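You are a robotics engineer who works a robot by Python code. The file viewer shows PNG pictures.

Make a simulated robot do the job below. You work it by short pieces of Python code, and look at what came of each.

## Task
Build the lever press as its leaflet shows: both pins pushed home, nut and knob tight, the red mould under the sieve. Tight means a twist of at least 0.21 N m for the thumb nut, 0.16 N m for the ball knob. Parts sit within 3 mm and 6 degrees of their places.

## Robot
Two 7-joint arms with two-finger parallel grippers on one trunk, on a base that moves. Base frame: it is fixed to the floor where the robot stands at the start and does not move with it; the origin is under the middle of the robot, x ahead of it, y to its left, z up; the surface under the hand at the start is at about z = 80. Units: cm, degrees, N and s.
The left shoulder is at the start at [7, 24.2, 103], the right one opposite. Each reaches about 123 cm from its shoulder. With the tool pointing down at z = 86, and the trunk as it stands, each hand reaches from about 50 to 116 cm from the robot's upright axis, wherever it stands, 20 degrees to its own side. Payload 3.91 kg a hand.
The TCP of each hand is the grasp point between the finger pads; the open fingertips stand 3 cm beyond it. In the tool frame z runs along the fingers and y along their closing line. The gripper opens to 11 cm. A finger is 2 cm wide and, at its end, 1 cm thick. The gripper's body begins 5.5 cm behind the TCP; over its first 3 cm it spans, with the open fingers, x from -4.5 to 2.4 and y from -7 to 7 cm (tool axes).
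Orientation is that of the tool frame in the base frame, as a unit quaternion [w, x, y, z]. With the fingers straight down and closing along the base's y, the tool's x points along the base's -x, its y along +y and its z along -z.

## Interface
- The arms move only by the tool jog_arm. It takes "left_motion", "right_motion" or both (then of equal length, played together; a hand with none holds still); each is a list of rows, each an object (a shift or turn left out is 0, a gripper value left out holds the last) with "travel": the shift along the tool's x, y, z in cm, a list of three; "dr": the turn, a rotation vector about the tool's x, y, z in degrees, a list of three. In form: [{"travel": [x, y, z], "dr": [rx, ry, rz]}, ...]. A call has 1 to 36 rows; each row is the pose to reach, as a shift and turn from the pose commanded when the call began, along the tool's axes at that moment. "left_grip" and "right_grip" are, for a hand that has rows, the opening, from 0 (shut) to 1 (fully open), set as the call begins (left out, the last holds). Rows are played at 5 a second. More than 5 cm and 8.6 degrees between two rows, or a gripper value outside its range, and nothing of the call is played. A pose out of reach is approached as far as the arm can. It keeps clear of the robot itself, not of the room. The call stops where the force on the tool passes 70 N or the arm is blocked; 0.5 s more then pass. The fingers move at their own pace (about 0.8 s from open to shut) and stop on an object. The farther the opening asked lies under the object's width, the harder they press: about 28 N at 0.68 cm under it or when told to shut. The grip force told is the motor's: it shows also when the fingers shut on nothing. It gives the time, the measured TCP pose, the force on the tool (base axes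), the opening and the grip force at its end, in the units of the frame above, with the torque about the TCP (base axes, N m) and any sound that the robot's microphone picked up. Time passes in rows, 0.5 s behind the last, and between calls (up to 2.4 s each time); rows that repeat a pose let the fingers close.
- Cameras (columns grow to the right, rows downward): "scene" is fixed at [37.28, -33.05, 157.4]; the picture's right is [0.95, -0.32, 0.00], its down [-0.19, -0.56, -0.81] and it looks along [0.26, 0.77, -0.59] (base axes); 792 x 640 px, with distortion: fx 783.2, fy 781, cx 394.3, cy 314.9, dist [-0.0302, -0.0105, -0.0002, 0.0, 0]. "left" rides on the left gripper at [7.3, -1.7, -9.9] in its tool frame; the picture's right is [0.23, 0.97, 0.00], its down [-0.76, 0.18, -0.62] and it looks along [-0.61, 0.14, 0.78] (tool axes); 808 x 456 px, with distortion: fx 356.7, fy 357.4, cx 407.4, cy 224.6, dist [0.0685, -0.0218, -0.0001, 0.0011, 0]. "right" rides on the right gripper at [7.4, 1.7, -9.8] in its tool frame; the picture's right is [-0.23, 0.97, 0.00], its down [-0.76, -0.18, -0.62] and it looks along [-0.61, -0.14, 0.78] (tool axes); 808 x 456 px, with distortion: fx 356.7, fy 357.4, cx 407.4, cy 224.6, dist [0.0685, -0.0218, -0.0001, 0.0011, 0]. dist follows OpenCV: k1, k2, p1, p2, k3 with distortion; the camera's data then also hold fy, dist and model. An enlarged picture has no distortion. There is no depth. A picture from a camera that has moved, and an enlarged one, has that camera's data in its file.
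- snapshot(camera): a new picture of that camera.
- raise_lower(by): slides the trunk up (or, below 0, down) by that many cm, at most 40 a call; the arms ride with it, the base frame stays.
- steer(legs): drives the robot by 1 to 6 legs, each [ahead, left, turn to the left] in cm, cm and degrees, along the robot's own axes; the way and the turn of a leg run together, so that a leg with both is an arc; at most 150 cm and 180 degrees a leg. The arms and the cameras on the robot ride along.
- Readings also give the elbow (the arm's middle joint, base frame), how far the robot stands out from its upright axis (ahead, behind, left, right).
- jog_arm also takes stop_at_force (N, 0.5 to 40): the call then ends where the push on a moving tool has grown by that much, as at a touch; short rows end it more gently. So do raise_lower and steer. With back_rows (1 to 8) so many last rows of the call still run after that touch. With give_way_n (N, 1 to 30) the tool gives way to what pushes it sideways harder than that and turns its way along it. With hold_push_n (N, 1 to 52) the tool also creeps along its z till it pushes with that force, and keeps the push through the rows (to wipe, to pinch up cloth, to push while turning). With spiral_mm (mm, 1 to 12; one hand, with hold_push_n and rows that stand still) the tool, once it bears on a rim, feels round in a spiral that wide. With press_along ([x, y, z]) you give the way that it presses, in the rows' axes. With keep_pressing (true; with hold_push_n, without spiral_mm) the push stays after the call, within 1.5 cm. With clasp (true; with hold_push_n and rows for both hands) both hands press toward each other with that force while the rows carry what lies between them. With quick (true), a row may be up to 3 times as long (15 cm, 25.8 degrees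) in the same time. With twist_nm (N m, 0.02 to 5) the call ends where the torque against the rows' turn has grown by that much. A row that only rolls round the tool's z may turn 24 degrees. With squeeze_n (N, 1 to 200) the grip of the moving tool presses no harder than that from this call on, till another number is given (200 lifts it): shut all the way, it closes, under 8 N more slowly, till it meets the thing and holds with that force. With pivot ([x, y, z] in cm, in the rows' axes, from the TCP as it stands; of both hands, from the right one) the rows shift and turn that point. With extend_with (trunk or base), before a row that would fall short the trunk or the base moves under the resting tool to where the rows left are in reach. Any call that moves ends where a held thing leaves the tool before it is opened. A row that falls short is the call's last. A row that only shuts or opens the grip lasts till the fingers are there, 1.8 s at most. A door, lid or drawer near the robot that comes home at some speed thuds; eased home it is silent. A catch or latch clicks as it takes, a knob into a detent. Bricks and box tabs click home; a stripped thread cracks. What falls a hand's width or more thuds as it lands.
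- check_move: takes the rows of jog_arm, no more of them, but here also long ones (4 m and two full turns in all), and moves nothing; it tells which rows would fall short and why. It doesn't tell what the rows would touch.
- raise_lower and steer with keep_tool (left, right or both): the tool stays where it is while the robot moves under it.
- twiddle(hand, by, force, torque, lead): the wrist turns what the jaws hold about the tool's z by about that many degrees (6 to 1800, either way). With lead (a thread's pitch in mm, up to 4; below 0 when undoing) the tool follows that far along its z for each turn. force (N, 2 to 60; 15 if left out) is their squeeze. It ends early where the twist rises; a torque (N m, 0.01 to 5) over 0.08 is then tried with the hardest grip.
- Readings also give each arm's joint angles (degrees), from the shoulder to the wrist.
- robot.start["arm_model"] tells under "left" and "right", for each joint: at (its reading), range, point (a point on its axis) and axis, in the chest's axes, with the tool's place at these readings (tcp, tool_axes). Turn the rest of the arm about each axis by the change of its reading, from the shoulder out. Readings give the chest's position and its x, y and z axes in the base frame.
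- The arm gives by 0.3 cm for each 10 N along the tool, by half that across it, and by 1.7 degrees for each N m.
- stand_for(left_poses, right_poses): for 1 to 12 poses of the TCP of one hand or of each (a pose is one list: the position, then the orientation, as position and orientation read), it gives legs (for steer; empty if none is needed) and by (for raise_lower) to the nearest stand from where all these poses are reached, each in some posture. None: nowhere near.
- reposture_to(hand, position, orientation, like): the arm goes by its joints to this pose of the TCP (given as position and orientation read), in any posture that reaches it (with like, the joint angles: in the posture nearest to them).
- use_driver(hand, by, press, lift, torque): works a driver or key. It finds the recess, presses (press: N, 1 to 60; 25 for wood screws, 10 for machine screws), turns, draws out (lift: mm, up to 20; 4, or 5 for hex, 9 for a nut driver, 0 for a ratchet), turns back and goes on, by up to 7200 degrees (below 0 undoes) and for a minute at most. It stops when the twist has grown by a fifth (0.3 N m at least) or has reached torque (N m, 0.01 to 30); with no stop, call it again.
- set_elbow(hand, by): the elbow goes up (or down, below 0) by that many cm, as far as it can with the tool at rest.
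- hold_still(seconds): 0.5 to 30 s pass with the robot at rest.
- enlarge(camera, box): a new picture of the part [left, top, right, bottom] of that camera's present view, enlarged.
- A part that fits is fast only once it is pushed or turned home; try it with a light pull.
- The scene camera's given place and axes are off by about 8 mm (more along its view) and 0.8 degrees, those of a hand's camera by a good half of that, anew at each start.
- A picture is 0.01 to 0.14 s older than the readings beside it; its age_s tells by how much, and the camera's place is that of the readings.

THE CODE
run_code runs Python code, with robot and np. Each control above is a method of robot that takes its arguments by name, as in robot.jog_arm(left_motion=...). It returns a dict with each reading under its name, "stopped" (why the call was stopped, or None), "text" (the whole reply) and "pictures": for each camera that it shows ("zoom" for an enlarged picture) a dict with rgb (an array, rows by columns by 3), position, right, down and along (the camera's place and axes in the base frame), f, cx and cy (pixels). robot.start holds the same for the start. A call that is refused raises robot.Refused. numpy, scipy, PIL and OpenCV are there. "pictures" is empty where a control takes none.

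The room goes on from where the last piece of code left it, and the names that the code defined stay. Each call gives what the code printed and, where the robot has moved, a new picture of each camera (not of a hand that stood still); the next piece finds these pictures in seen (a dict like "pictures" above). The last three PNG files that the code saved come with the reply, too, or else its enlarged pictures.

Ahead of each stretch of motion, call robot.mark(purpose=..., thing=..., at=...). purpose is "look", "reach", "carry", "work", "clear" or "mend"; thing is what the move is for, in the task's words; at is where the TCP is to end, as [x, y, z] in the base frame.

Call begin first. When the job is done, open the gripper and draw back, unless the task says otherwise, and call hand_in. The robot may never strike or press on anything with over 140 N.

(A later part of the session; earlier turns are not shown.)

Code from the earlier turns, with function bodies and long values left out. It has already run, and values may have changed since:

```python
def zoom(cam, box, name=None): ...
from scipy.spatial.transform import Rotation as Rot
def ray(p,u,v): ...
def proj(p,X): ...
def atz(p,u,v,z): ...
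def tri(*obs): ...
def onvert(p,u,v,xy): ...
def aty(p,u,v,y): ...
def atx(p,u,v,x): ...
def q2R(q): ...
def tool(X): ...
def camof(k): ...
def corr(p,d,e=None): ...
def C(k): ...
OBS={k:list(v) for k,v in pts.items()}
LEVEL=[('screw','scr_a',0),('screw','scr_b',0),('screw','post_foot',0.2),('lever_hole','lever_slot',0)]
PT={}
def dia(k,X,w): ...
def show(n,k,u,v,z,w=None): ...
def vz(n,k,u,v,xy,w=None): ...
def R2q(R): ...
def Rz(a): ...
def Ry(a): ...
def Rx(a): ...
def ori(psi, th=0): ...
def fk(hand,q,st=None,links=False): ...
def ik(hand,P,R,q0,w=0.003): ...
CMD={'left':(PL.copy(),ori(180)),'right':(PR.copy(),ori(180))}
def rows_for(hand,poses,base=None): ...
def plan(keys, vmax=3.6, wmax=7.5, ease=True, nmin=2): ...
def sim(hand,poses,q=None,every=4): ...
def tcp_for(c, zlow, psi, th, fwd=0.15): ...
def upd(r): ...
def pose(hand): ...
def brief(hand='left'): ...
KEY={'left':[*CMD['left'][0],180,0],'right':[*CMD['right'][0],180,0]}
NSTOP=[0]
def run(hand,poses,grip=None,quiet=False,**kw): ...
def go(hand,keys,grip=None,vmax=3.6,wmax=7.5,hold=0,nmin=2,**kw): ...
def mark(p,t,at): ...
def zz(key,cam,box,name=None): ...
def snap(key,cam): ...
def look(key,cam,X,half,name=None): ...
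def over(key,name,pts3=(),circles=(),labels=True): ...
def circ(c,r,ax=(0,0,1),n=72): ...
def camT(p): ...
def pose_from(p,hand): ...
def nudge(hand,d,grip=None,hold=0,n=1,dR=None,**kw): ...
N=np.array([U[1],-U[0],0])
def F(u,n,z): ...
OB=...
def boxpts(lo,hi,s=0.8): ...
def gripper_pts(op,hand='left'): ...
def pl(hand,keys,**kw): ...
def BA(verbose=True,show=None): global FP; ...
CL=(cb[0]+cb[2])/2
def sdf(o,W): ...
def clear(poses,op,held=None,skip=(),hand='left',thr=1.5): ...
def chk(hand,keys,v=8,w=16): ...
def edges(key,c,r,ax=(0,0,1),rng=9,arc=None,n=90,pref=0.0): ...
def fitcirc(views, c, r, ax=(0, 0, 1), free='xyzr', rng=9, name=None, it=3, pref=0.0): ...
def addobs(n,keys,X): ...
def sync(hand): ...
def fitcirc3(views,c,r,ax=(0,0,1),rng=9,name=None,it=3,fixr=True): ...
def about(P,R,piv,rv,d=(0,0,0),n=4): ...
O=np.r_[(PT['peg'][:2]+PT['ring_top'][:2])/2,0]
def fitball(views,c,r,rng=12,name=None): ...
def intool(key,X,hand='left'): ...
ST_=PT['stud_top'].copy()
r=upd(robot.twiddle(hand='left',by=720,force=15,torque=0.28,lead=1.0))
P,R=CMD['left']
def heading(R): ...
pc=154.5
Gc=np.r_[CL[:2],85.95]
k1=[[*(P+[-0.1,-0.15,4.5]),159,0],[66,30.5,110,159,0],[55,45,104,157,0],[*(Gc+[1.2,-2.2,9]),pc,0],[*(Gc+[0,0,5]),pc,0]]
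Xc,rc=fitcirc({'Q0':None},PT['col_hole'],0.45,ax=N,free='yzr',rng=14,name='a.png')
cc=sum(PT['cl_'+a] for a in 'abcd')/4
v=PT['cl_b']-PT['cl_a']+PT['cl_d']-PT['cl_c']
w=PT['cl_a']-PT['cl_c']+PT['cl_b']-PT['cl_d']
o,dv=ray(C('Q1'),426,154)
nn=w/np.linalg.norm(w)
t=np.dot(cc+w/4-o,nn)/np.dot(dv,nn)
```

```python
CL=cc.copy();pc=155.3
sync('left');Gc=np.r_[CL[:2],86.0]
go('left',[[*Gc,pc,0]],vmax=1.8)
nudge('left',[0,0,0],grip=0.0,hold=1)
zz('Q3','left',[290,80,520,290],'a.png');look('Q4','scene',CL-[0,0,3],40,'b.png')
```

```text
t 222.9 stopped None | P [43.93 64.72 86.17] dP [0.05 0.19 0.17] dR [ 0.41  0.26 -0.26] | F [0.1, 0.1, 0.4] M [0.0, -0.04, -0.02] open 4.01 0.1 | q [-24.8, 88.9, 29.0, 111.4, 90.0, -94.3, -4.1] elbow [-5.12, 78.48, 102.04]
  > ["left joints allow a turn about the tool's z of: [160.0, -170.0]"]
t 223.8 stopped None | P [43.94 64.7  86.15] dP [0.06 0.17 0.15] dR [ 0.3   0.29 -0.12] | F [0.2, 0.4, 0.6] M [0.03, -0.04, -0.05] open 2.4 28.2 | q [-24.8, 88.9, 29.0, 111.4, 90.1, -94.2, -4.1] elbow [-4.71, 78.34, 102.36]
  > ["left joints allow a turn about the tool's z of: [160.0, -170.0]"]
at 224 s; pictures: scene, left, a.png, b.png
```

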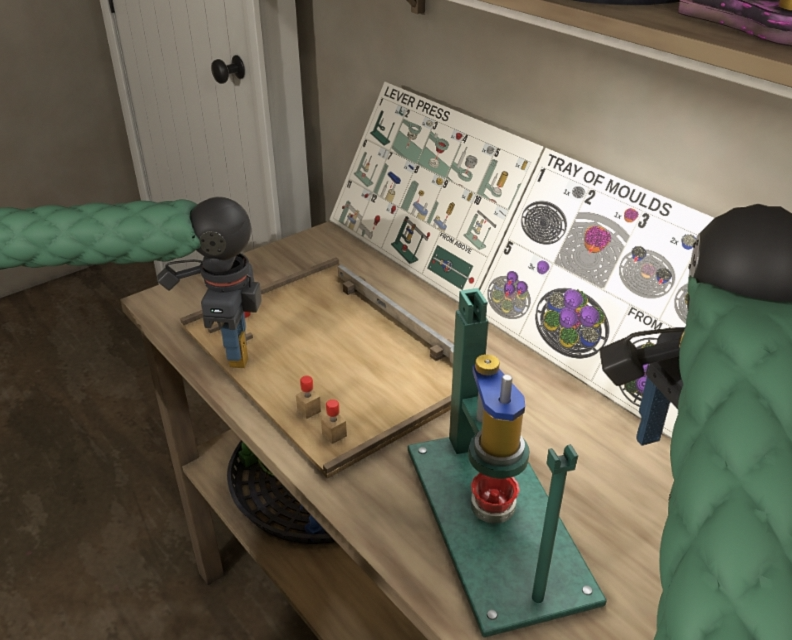

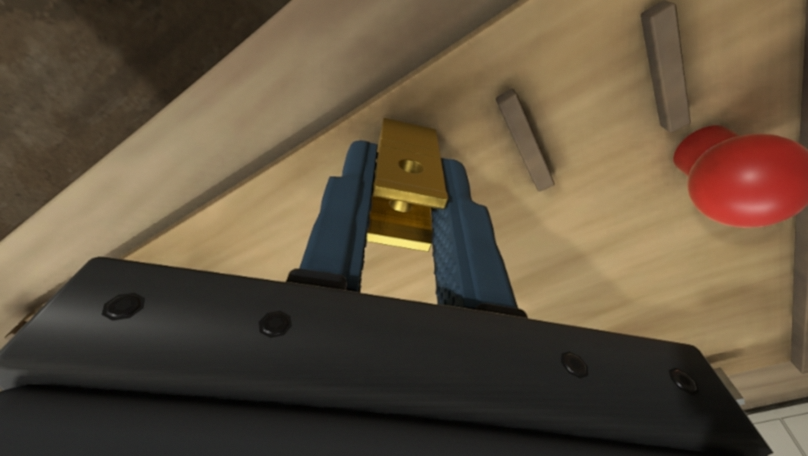

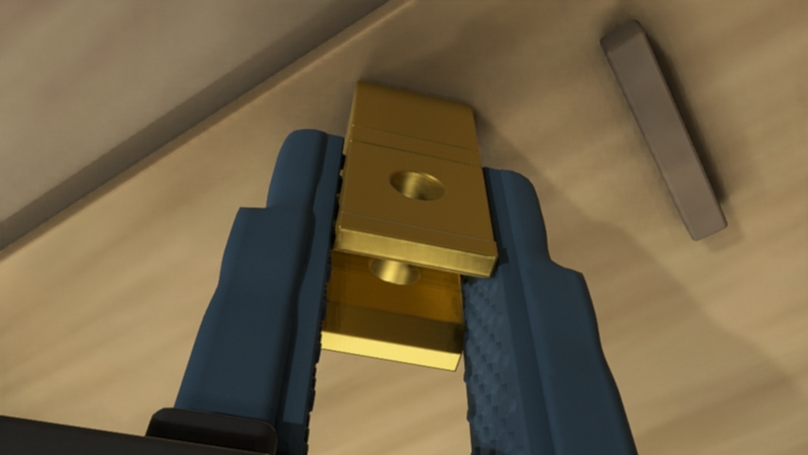

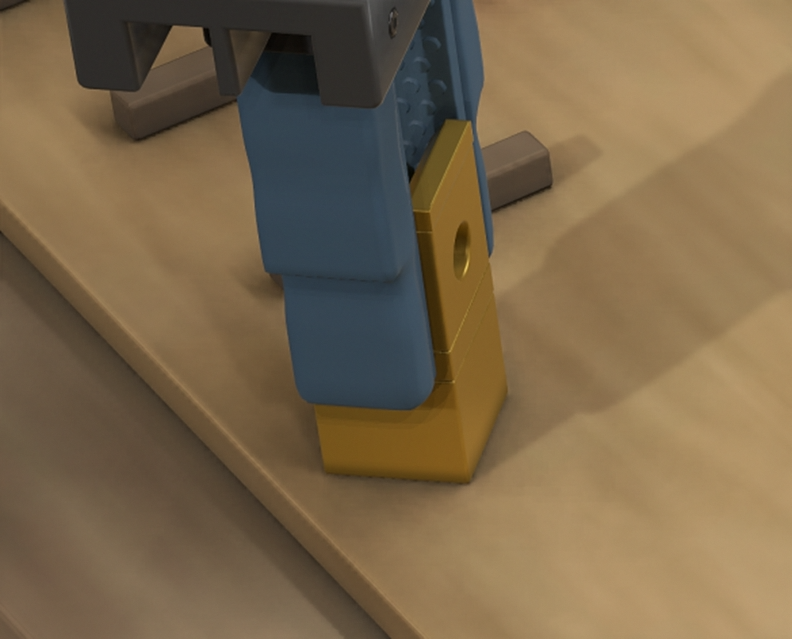

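```python
AZ=86.8;U=np.array([np.cos(np.radians(AZ)),np.sin(np.radians(AZ)),0]);N=np.array([U[1],-U[0],0])
def sync(hand,g=0.5):
    P,R=pose(hand);p=robot.snapshot(camera=hand)['pictures'][hand];P2,R2=pose_from(p,hand)
    if np.linalg.norm(P2-P)<0.5: P=(P+P2)/2
    Pc,Rc=CMD[hand];rv=Rot.from_matrix(R@Rc.T).as_rotvec()
    if np.degrees(np.linalg.norm(rv))>1.2: g=1.0
    CMD[hand]=(P+(Pc-P)*(0.2 if np.linalg.norm(Pc-P)<0.5 else 0),Rot.from_rotvec(rv*g).as_matrix()@Rc)
sync('left');P,R=CMD['left']
HC=np.array([0.03,0,5.12])
held=boxpts([-1.2,-1.2,-0.3],[1.2,1.2,5.12],0.6)
OB.pop('clevis');RT=PT['rod_top'].copy();pd=AZ+90
Gp=np.r_[RT[:2],RT[2]+1.0]-ori(pd,0)@HC;print(Gp)
keys=[[*(P+[0,0,5]),pc,0],[48,57,99,158,0],[59,35,109,170,0],[65,26,110.5,pd,0],[*(Gp+[-1.2,0.1,0.9]),pd,0],[*Gp,pd,0]]
clear(pl('left',keys,vmax=1.5),2.4,held,skip=('floor',),thr=2.5);chk('left',keys)
mark('carry','brass clevis onto the rod',Gp-[0,0,3])
go('left',keys,vmax=3.4)
P,R=pose('left');X=P+R@HC
zz('R1','left',[300,50,510,260]);look('R2','scene',X+[0,0,0.5],40);snap('R0','left')
cp=[X+R@np.array([a,b,c]) for a in(-1.19,1.19) for b in(-1.19,1.19) for c in (0,-5.4)]
over('R2','b.png',['rod_top']+cp);over('R1','a.png',['rod_top']+cp,[(np.r_[RT[:2],99.1],0.6)])
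```

```text
[ 69.84  24.94 108.69]
clear {'held/rod': (1.07, 41)} of 42
9 every row is in reach
t 228.1 stopped None | P [ 69.75  24.87 108.59] dP [-0.09 -0.07 -0.1 ] dR [ 0.24  0.22 -0.01] | F [0.3, 0.6, -1.3] M [0.02, 0.0, -0.01] open 2.4 27.3 | q [-46.8, 145.1, 51.2, 87.2, 124.3, -82.7, 34.7] elbow [27.11, 52.44, 132.67]
  > ["left joints allow a turn about the tool's z of: [210.0, -140.0]"]
R2 rod_top 395.8 413.5
R1 rod_top 403.7 196.7
at 228 s; pictures: scene, left, b.png, a.png
```

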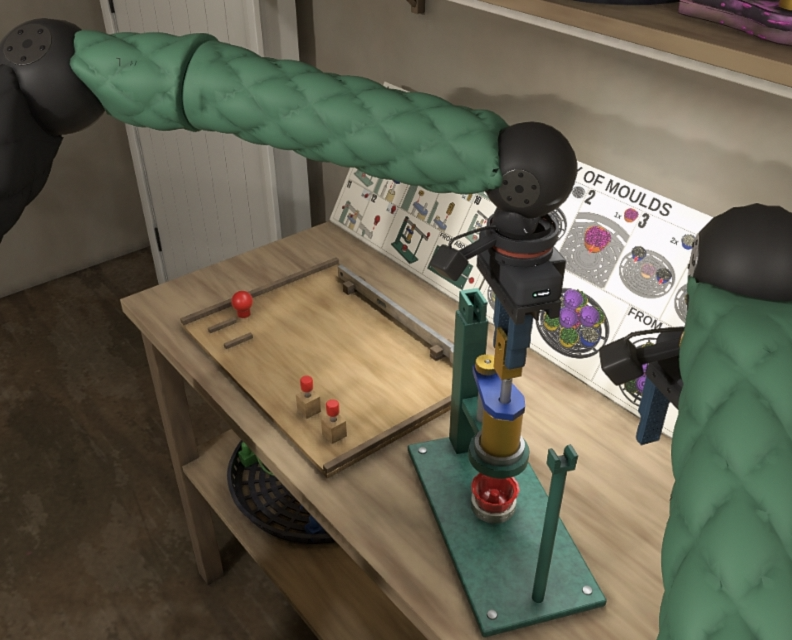

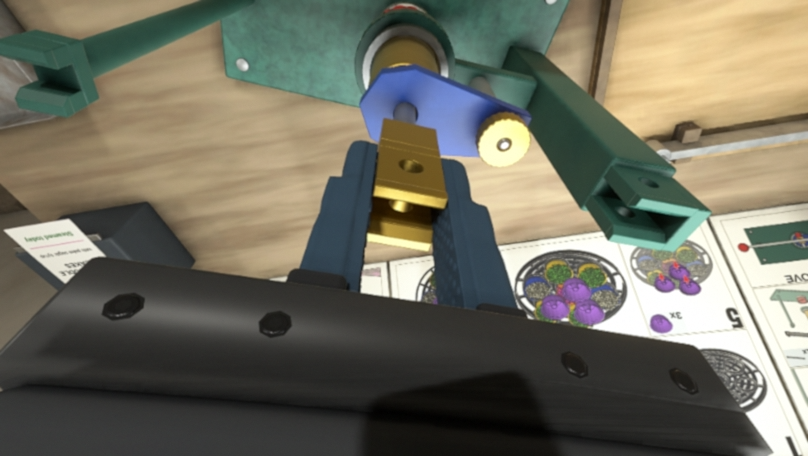

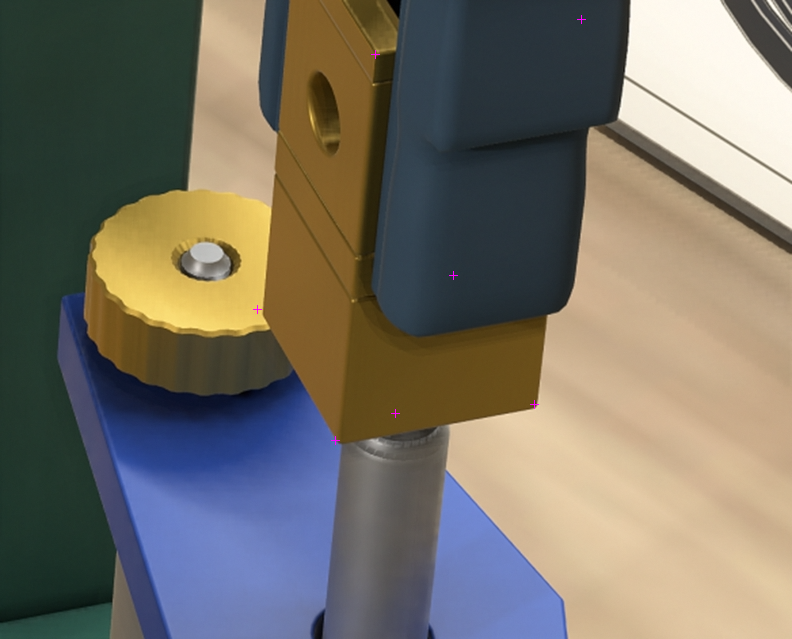

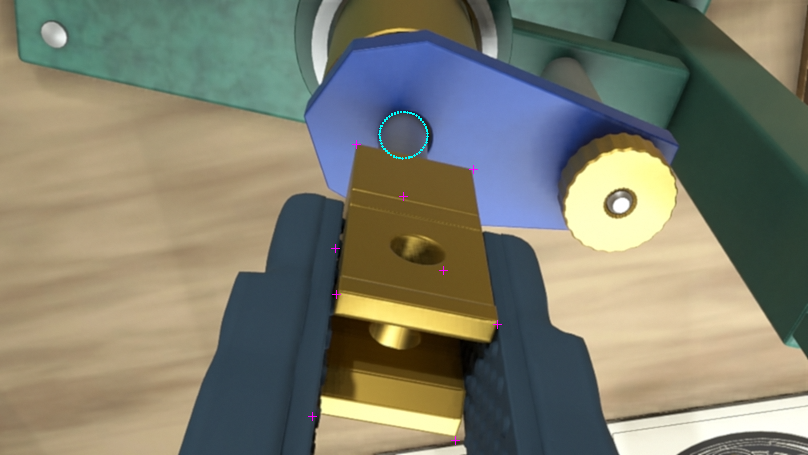

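```python
zz('R3','left',[0,10,190,135],'c.png')
c1=tri((C('R1'),357,146),(C('R2'),340,444))[0];c2=tri((C('R1'),473,169),(C('R2'),263,314))[0]
Xc=(c1+c2)/2+N*1.19;print(c1,c2,Xc,Xc-RT)
P,R=CMD['left'];e=RT-Xc
zs=[-0.3,-0.6,-0.85,-1.1,-1.4,-1.75,-2.1,-2.45,-2.7,-2.9,-3.1,-3.3]
run('left',[(P+np.array([e[0],e[1],z]),R) for z in zs],stop_at_force=8)
zz('R4','left',[300,50,510,260],'a.png');look('R5','scene',F(0,0,102),40,'b.png')
```

```text
[ 68.52  23.79 103.38] [ 68.63  26.16 103.38] [ 69.76  24.91 103.38] [-0.05 -0.04  0.82]
t 230.6 stopped stopped in row 10 (left hand): the force on the tool changed by as much as was asked; the commanded pose now lies on the row's line, as far along as the tool got | P [ 69.78  24.88 106.32] dP [-0.12 -0.1   0.93] dR [ 0.57 -0.13 -0.12] | F [1.4, 1.7, 0.1] M [0.06, -0.06, 0.01] open 2.4 28.0 | q [-48.1, 144.7, 51.2, 88.3, 122.7, -81.3, 35.5] elbow [27.78, 53.27, 131.92]
  > ["left joints allow a turn about the tool's z of: [210.0, -140.0]", "stopped in row 10 (left hand): the force on the tool changed by as much as was asked; the commanded pose now lies on the row's line, as far along as the tool got"]
at 231 s; pictures: scene, left, c.png, a.png, b.png
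```

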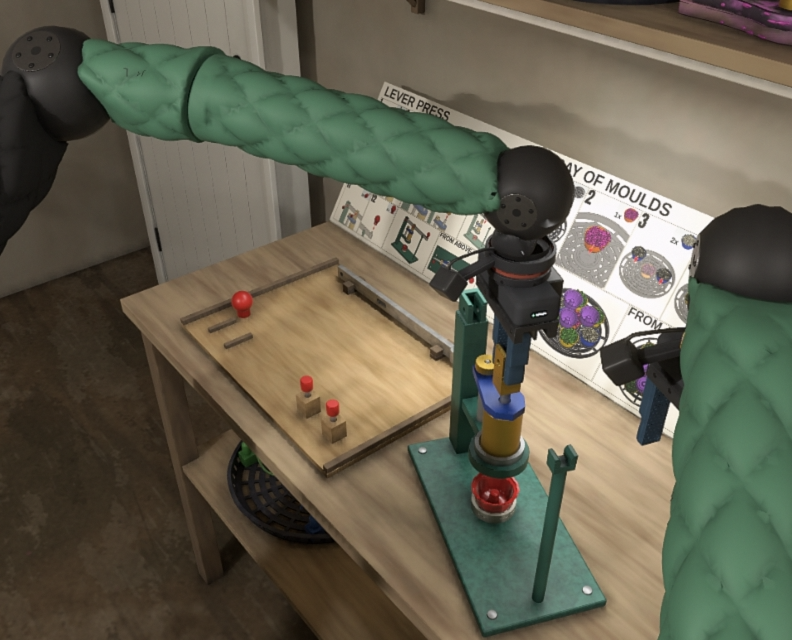

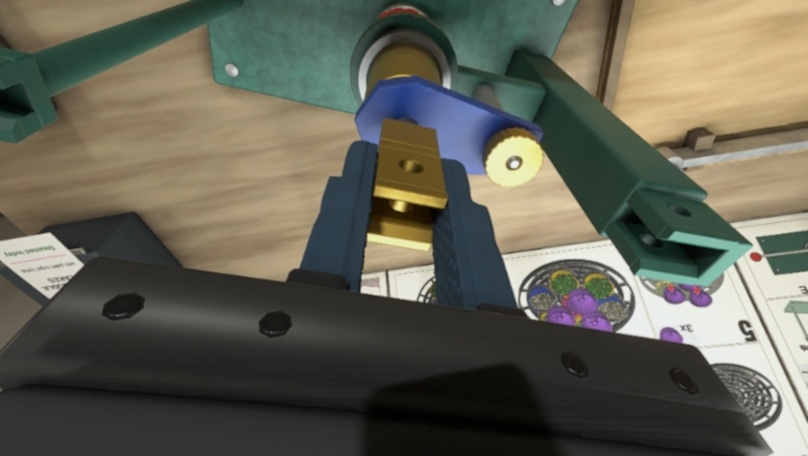

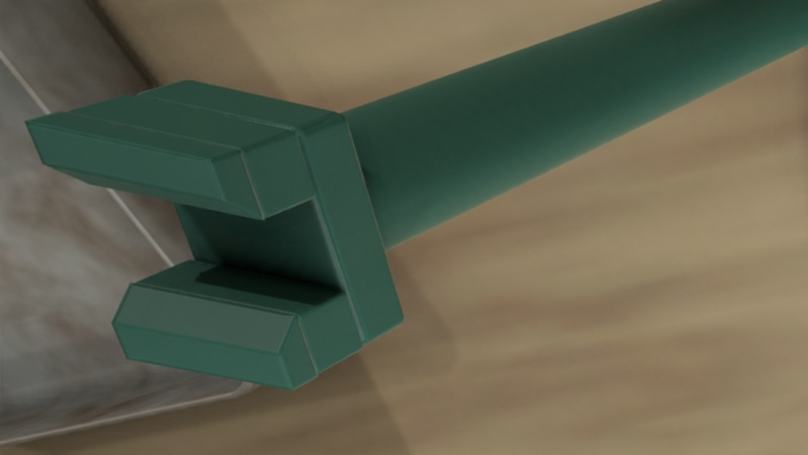

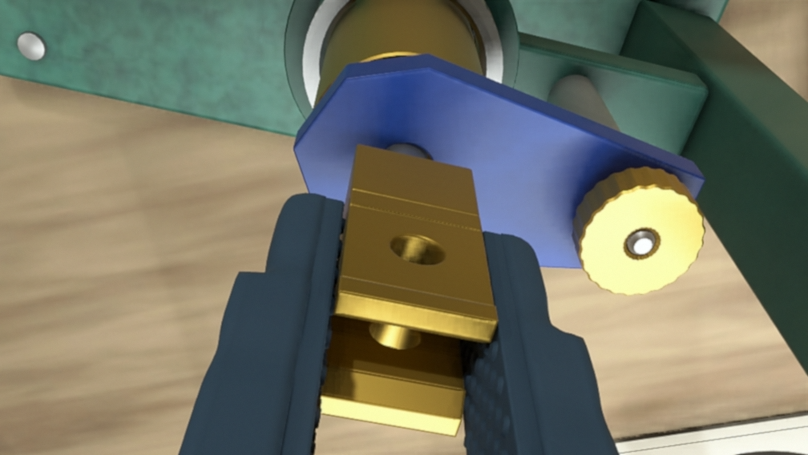

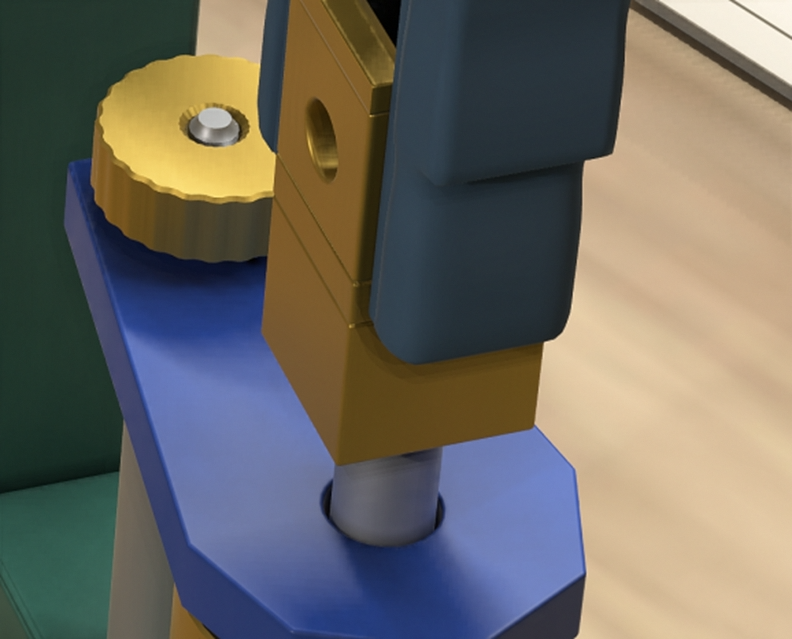

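```python
mark('work','brass clevis',[69.8,24.9,105.8])
P,R=CMD['left']
zs=[-0.15,-0.3,-0.45,-0.6,-0.75,-0.9,-1.05,-1.2]
r=run('left',[(P+np.array([0.03,0.03,z]),R) for z in zs],stop_at_force=22)
zz('R6','left',[300,50,510,260],'a.png');look('R7','scene',F(0,0,102),40,'b.png')
```

```text
t 232.6 stopped None | P [ 69.86  24.92 105.6 ] dP [0.05 0.01 0.48] dR [ 0.34 -0.24 -0.35] | F [1.1, 3.1, 10.1] M [0.15, -0.06, 0.01] open 2.4 28.2 | q [-48.5, 144.6, 51.1, 88.4, 122.7, -80.7, 35.5] elbow [27.98, 53.12, 131.21]
  > ["left joints allow a turn about the tool's z of: [210.0, -130.0]", 'heard: snap']
at 233 s; pictures: scene, left, a.png, b.png
```

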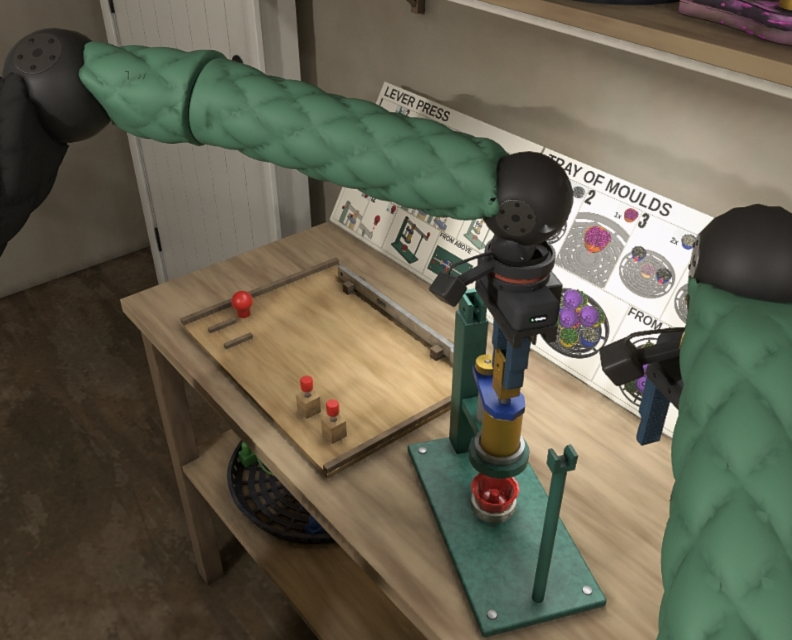

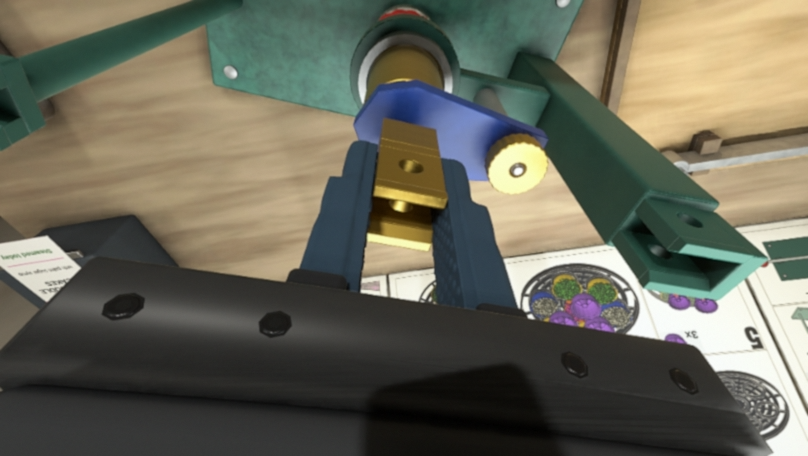

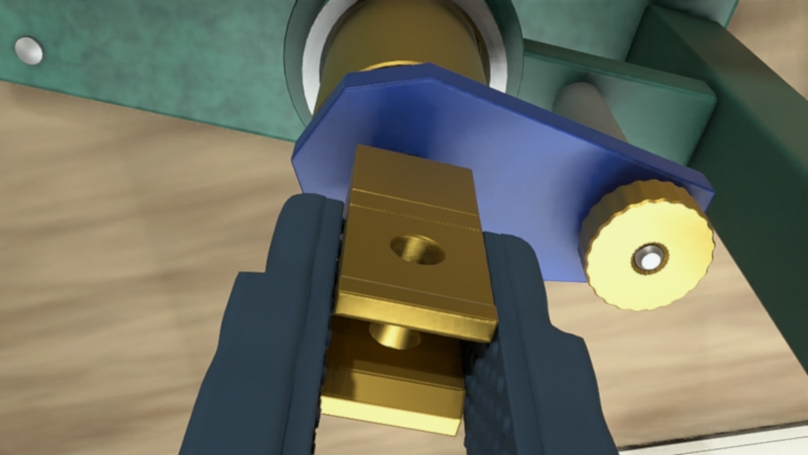

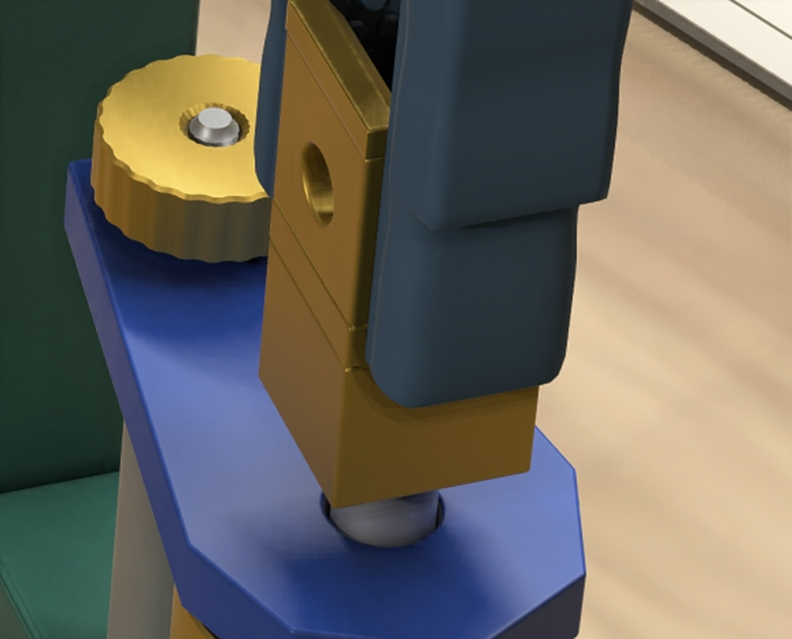

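```python
OBS['rest_a']=[('R3',26,122),('s6',611,320)]  # placeholder, replaced below
del OBS['rest_a']
OBS['lever_hole'].append(('G0',547,33))
OB['clevis']=('b',RT,AZ,1.2,1.2,100.4,105.9)
LH=PT['lever_hole'].copy();LS=PT['lever_slot'].copy();LST=PT['lever_stud'].copy()
dl=(LS-LH);dl[2]=0;dl/=np.linalg.norm(dl);nl=np.array([-dl[1],dl[0],0]);al=np.degrees(np.arctan2(-dl[1],-dl[0]))
print(LH,LS,LST,al,'stud along',np.dot(LST-LH,dl),'across',np.dot(LST-LH,nl))
Gl=LH+dl*16.3+nl*0.42;Gl[2]=84.6;print(Gl)
sync('left');P,R=CMD['left'];CMD['left']=(P-[0,0,0.3],R)
k1=[[*(P+[0,0,4.5]),pd,0],[68.5,29,112.5,172,0],[67.5,44,111,150,0],[70.5,61,99,120,0],[*(Gl+[0,0,8]),al,0],[*(Gl+[0,0,5.5]),al,0]]
clear(pl('left',k1+[[*Gl,al,0]],vmax=1.5),3.6,skip=('floor',),thr=2);chk('left',k1)
mark('clear','brass clevis',P+[0,0,4.5])
run('left',[(P,R)]*2,grip=0.33,quiet=True)
mark('reach','lever',Gl)
go('left',k1,vmax=3.4)
snap('S0','left');zz('S1','left',[280,0,560,200]);over('S1','a.png',['lever_slot','lever_hole']);look('S2','scene',F(0,0,103.5),40,'b.png')
```

```text
[65.49 81.94 82.85] [69.5  70.77 82.84] [76.3  53.33 85.05] 109.7128219104691 stud along 30.587005541987526 across 0.5249960169183192
[71.39 66.74 84.6 ]
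clear {'finger/rod': (1.28, 0), 'finger/clevis': (0.55, 0), 'finger/lever': (0.93, 41)} of 44
9 every row is in reach
  > ["left joints allow a turn about the tool's z of: [210.0, -130.0]"]
t 237.6 stopped None | P [71.34 66.58 89.93] dP [-0.05 -0.16 -0.17] dR [-0.09  0.07  0.33] | F [0.2, -0.3, 1.8] M [-0.01, 0.03, -0.04] open 3.58 0.0 | q [-55.4, 125.3, 39.5, 71.0, 115.2, -77.2, -65.1] elbow [21.13, 66.96, 119.33]
  > ["left joints allow a turn about the tool's z of: [100.0, -250.0]"]
S1 lever_slot 409.5 59.4
S1 lever_hole 730.1 -1315.7
at 238 s; pictures: scene, left, a.png, b.png
```

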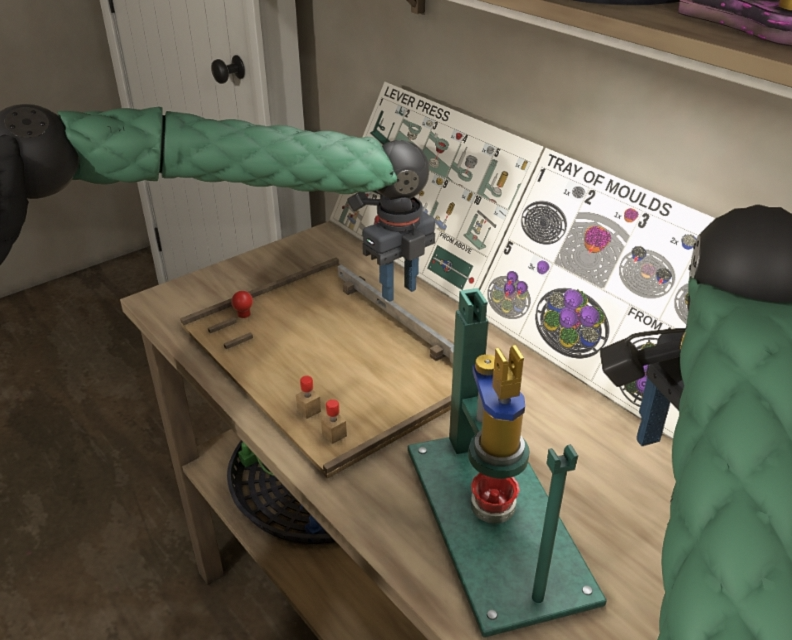

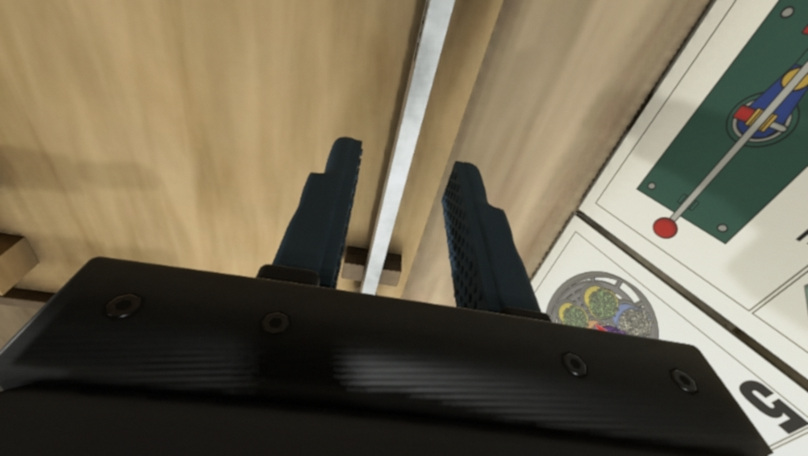

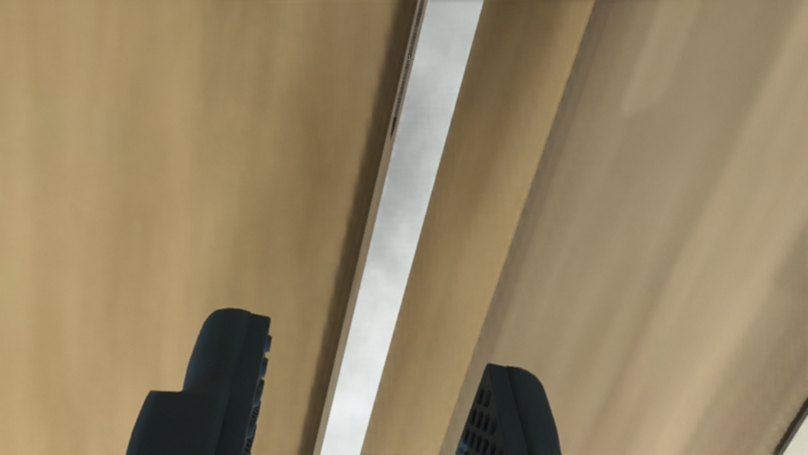

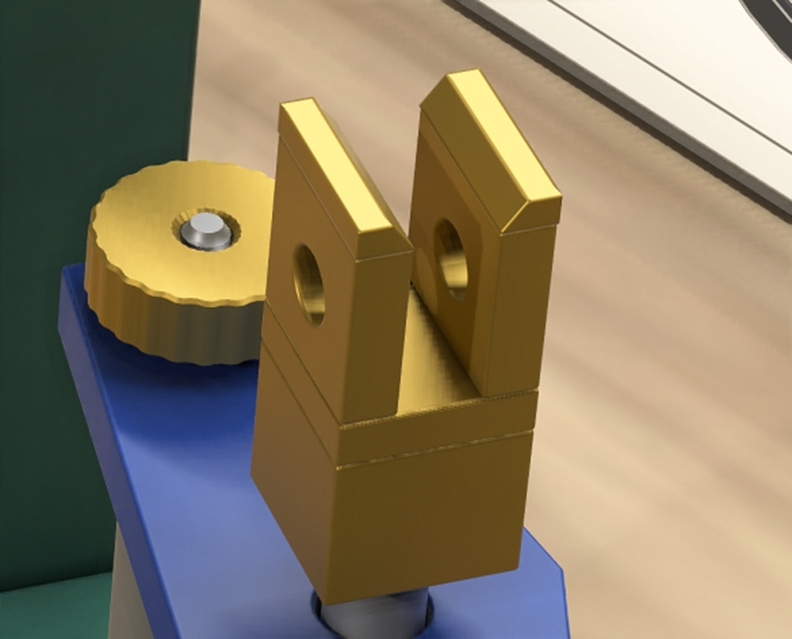

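```python
def onplane(k,u,v,X0,n):
    o,d=ray(C(k),u,v);return o+d*np.dot(X0-o,n)/np.dot(d,n)
def fr(X): return np.array([np.dot(X-O,U),np.dot(X-O,N),X[2]])
for u,v in [(279,103),(358,232),(561,197),(478,68)]: print('clevis top',fr(atz(C('S2'),u,v,105.88)))
for n,u,v in [('hole',309,284),('floor',341,424),('base',330,603)]: print(n,fr(onplane('S2',u,v,O-1.19*N,N)))
for u,v in [(396,414),(483,396)]: print('clevis slot',fr(onplane('S2',u,v,RT-1.19*U,U)))
print('col hole',fr(PT['col_hole']),fr(PT['col_hole2']),[fr(PT['col_c%d'%i]) for i in (1,2,3)],'post',fr(PT['post_top']))
print('back wall',fr(atz(C('Q0'),555,288,106.0)),fr(atz(C('Q0'),497,398,106.0)),fr(atz(C('P3'),505,185,106.0)))
for n,u,v in [('slot near',354,272),('slot far',397,265)]: print(n,fr(onplane('s5',u,v,PT['col_c3'],U)))
for n,u,v in [('rest fl',646,364),('rest fr',686,357),('rest top l',623,337),('rest top r',719,316)]: print(n,fr(onplane('s6',u,v,PT['post_top']-0.9*U,U)))
look('S3','scene',LH+dl*1.5,22,'a.png');look('S4','scene',F(-14,0,103),25,'b.png')
for u,v in [(427,0),(484,0),(321,455),(361,455)]:
    X=atz(C('S1'),u,v,83.8);print('lever top',np.dot(X-LH,dl).round(2),np.dot(X-LH,nl).round(2))
```

```text
clevis top [  1.26  -1.14 105.88]
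clevis top [ -1.13  -1.15 105.88]
clevis top [ -1.16   1.24 105.88]
clevis top [  1.26   1.25 105.88]
hole [ -0.08  -1.19 104.33]
floor [ -1.27  -1.19 103.25]
base [ -1.44  -1.19 100.74]
clevis slot [ -1.22  -0.51 103.21]
clevis slot [ -1.22   0.53 103.23]
col hole [ 10.98  -1.2  104.35] [ 11.02   0.5  104.33] [array([ 12.95,  -1.17, 105.99]), array([ 12.96,   1.15, 105.98]), array([  9.73,   1.15, 106.06])] post [-14.08  -0.06 102.06]
back wall [ 12.27  -0.75 106.  ] [ 12.27   0.83 106.  ] [ 12.25  -0.75 106.  ]
slot near [  9.73  -0.54 103.28]
slot far [  9.73   0.44 103.27]
rest fl [-14.98  -0.6  103.52]
rest fr [-14.98   0.41 103.46]
rest top l [-14.98  -1.31 104.59]
rest top r [-14.98   1.08 104.61]
lever top 10.8 -0.01
lever top 10.59 0.89
lever top 20.08 0.01
lever top 19.87 0.91
at 238 s; pictures: a.png, b.png
```

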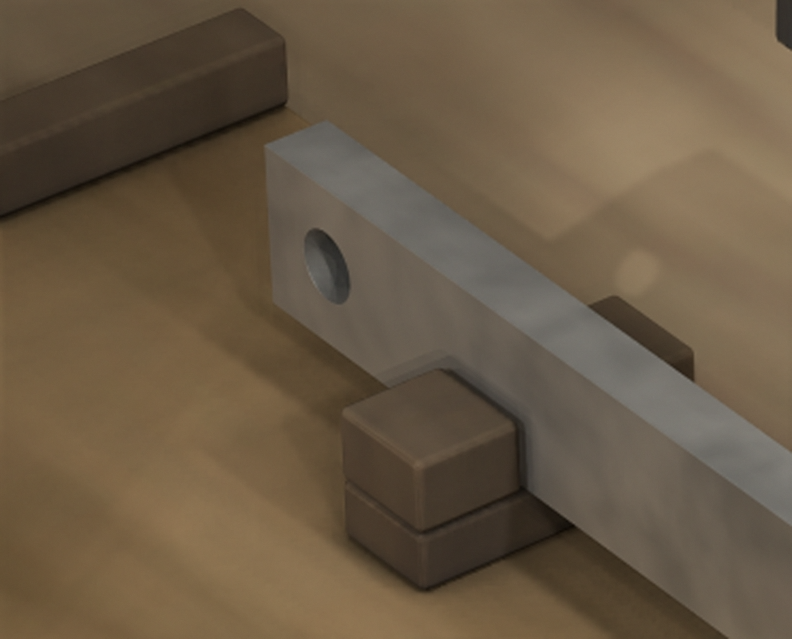

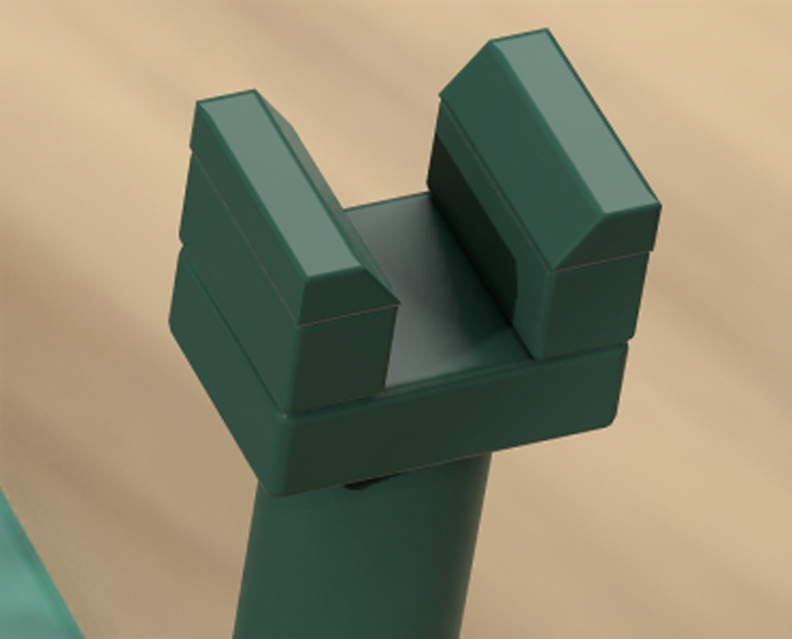

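```python
for n,u,v in [('top',266,148),('bot',274,300),('hole',327,266),('hole top',316,229),('hole bot',338,303)]:
    X=onplane('S3',u,v,LH,nl);print(n,np.dot(X-LH,dl).round(2),X[2].round(2))
for n,u,v in [('slot l',436,123),('slot r',525,151)]:
    X=onplane('A2',u,v,LH,nl);print(n,np.dot(X-LH,dl).round(2),X[2].round(2))
Gl=LH+dl*16.3+nl*0.45;Gl[2]=84.6
sync('left')
go('left',[[*Gl,al,0]],vmax=1.8,grip=0.22)
nudge('left',[0,0,0],grip=0.0,hold=1)
zz('S5','left',[280,0,560,300],'a.png');look('S6','scene',LH+dl*1.5,22,'b.png');look('S7','scene',LH+dl*15,45,'c.png')
```

```text
top -1.19 83.87
bot -1.2 81.75
hole -0.02 82.81
hole top -0.22 83.23
hole bot 0.17 82.39
slot l 10.6 83.11
slot r 13.2 82.66
t 238.9 stopped None | P [71.37 66.84 84.68] dP [-0.04  0.09  0.08] dR [ 0.04  0.25 -0.34] | F [0.8, 0.4, 0.1] M [0.01, 0.0, -0.02] open 2.36 0.0 | q [-57.2, 126.6, 35.0, 71.1, 117.8, -71.5, -66.5] elbow [22.37, 66.31, 118.43]
  > ["left joints allow a turn about the tool's z of: [100.0, -250.0]"]
t 239.6 stopped None | P [71.39 66.86 84.63] dP [-0.02  0.11  0.03] dR [ 0.04  0.25 -0.08] | F [0.1, 0.0, 0.3] M [-0.01, -0.08, 0.08] open 0.88 28.2 | q [-57.3, 126.6, 35.0, 71.1, 117.9, -71.4, -66.4] elbow [22.37, 66.31, 118.43]
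  > ["left joints allow a turn about the tool's z of: [100.0, -250.0]"]
at 240 s; pictures: scene, left, a.png, b.png, c.png
```

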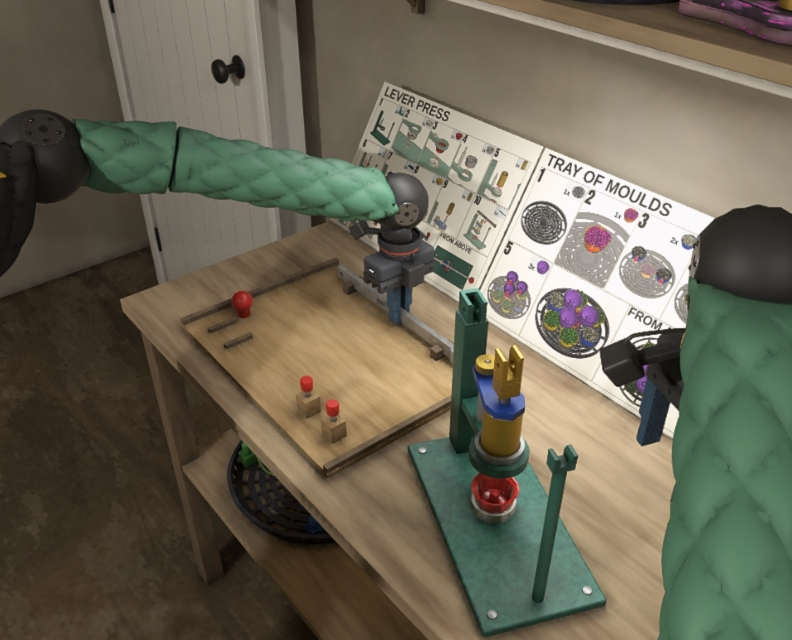

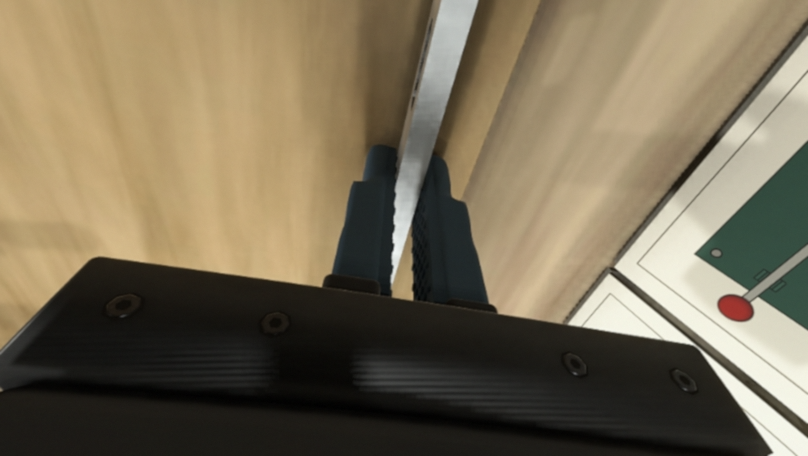

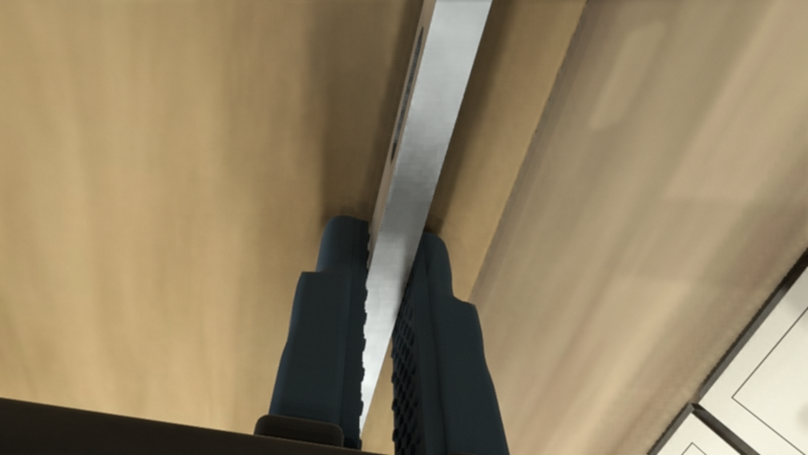

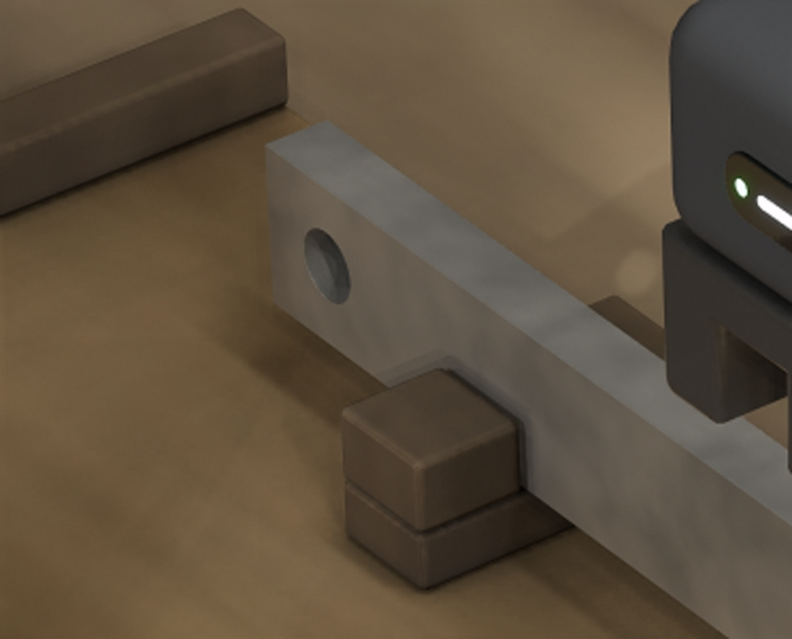

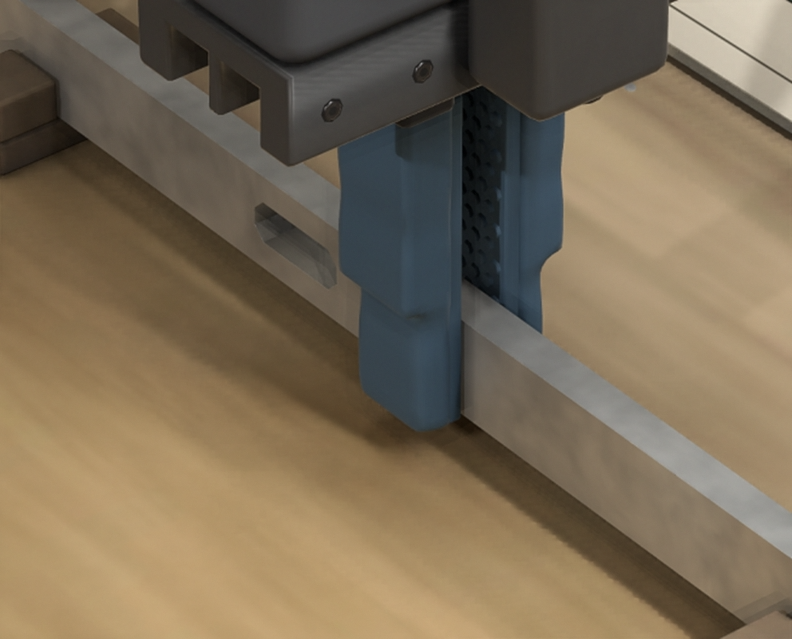

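```python
sync('left');P,R=CMD['left']
HL=R.T@(LH+nl*0.45-P);HE=R.T@(LST-P);HL[2]=P[2]-82.82;print(HL,HE)
held=np.vstack([boxpts([HL[0]-31.4,-0.45,HL[2]-1.06],[HL[0]+1.19,0.45,HL[2]+1.06],0.7),boxpts(HE-[.8,.8,0],HE+[.8,.8,3.3],0.8)])
for k in [k for k in OB if k.startswith('lever')]: OB.pop(k)
OB['rest']=('b',PT['post_top'],AZ,0.9,1.2,102,104.65)
Gp=F(11.0-0.3,0,106.05+1.06+0.9)-ori(AZ,0)@np.array([HL[0],0,HL[2]]);print(Gp)
keys=[[*(P+[0,0,3]),al,0],[71.2,64.5,98,106,0],[70.8,55,110,96,0],[70.0,36,112.5,AZ,0],[*(Gp+[0.1,2.5,1.3]),AZ,0],[*Gp,AZ,0]]
clear(pl('left',keys,vmax=1.5),0.9,held,skip=('floor',),thr=2.5);chk('left',keys)
mark('carry','lever into the forks',Gp-[0,0,3.7])
ps_=[(P+[0,0,z],R) for z in (0.3,0.9)];CMD_=CMD['left']
CMD['left']=(P+[0,0,0.9],R);rest=pl('left',keys,vmax=3.2);CMD['left']=CMD_
run('left',ps_+rest);KEY['left']=keys[-1]
P,R=pose('left')
look('T1','scene',F(10,0,106.5),35,'a.png');look('T2','scene',F(-16,0,106),45,'b.png');zz('T3','left',[300,0,560,300],'c.png')
```

```text
[16.17  0.01  1.78] [-14.41   0.1   -0.47]
[ 69.49  19.51 109.79]
clear {'held/column': (0.85, 44), 'finger/clevis': (2.34, 41), 'held/clevis': (1.05, 44), 'held/rest': (2.3, 44)} of 45
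10 every row is in reach
t 244.9 stopped None | P [ 69.55  19.49 109.86] dP [ 0.06 -0.02  0.07] dR [ 0.17  0.16 -0.2 ] | F [-0.4, 0.8, -4.9] M [0.04, -0.01, 0.01] open 0.88 27.9 | q [-52.1, 146.0, 61.6, 86.7, 120.3, -87.2, -49.2] elbow [29.73, 51.87, 130.27]
  > ["left joints allow a turn about the tool's z of: [120.0, -220.0]"]
at 245 s; pictures: scene, left, a.png, b.png, c.png
```

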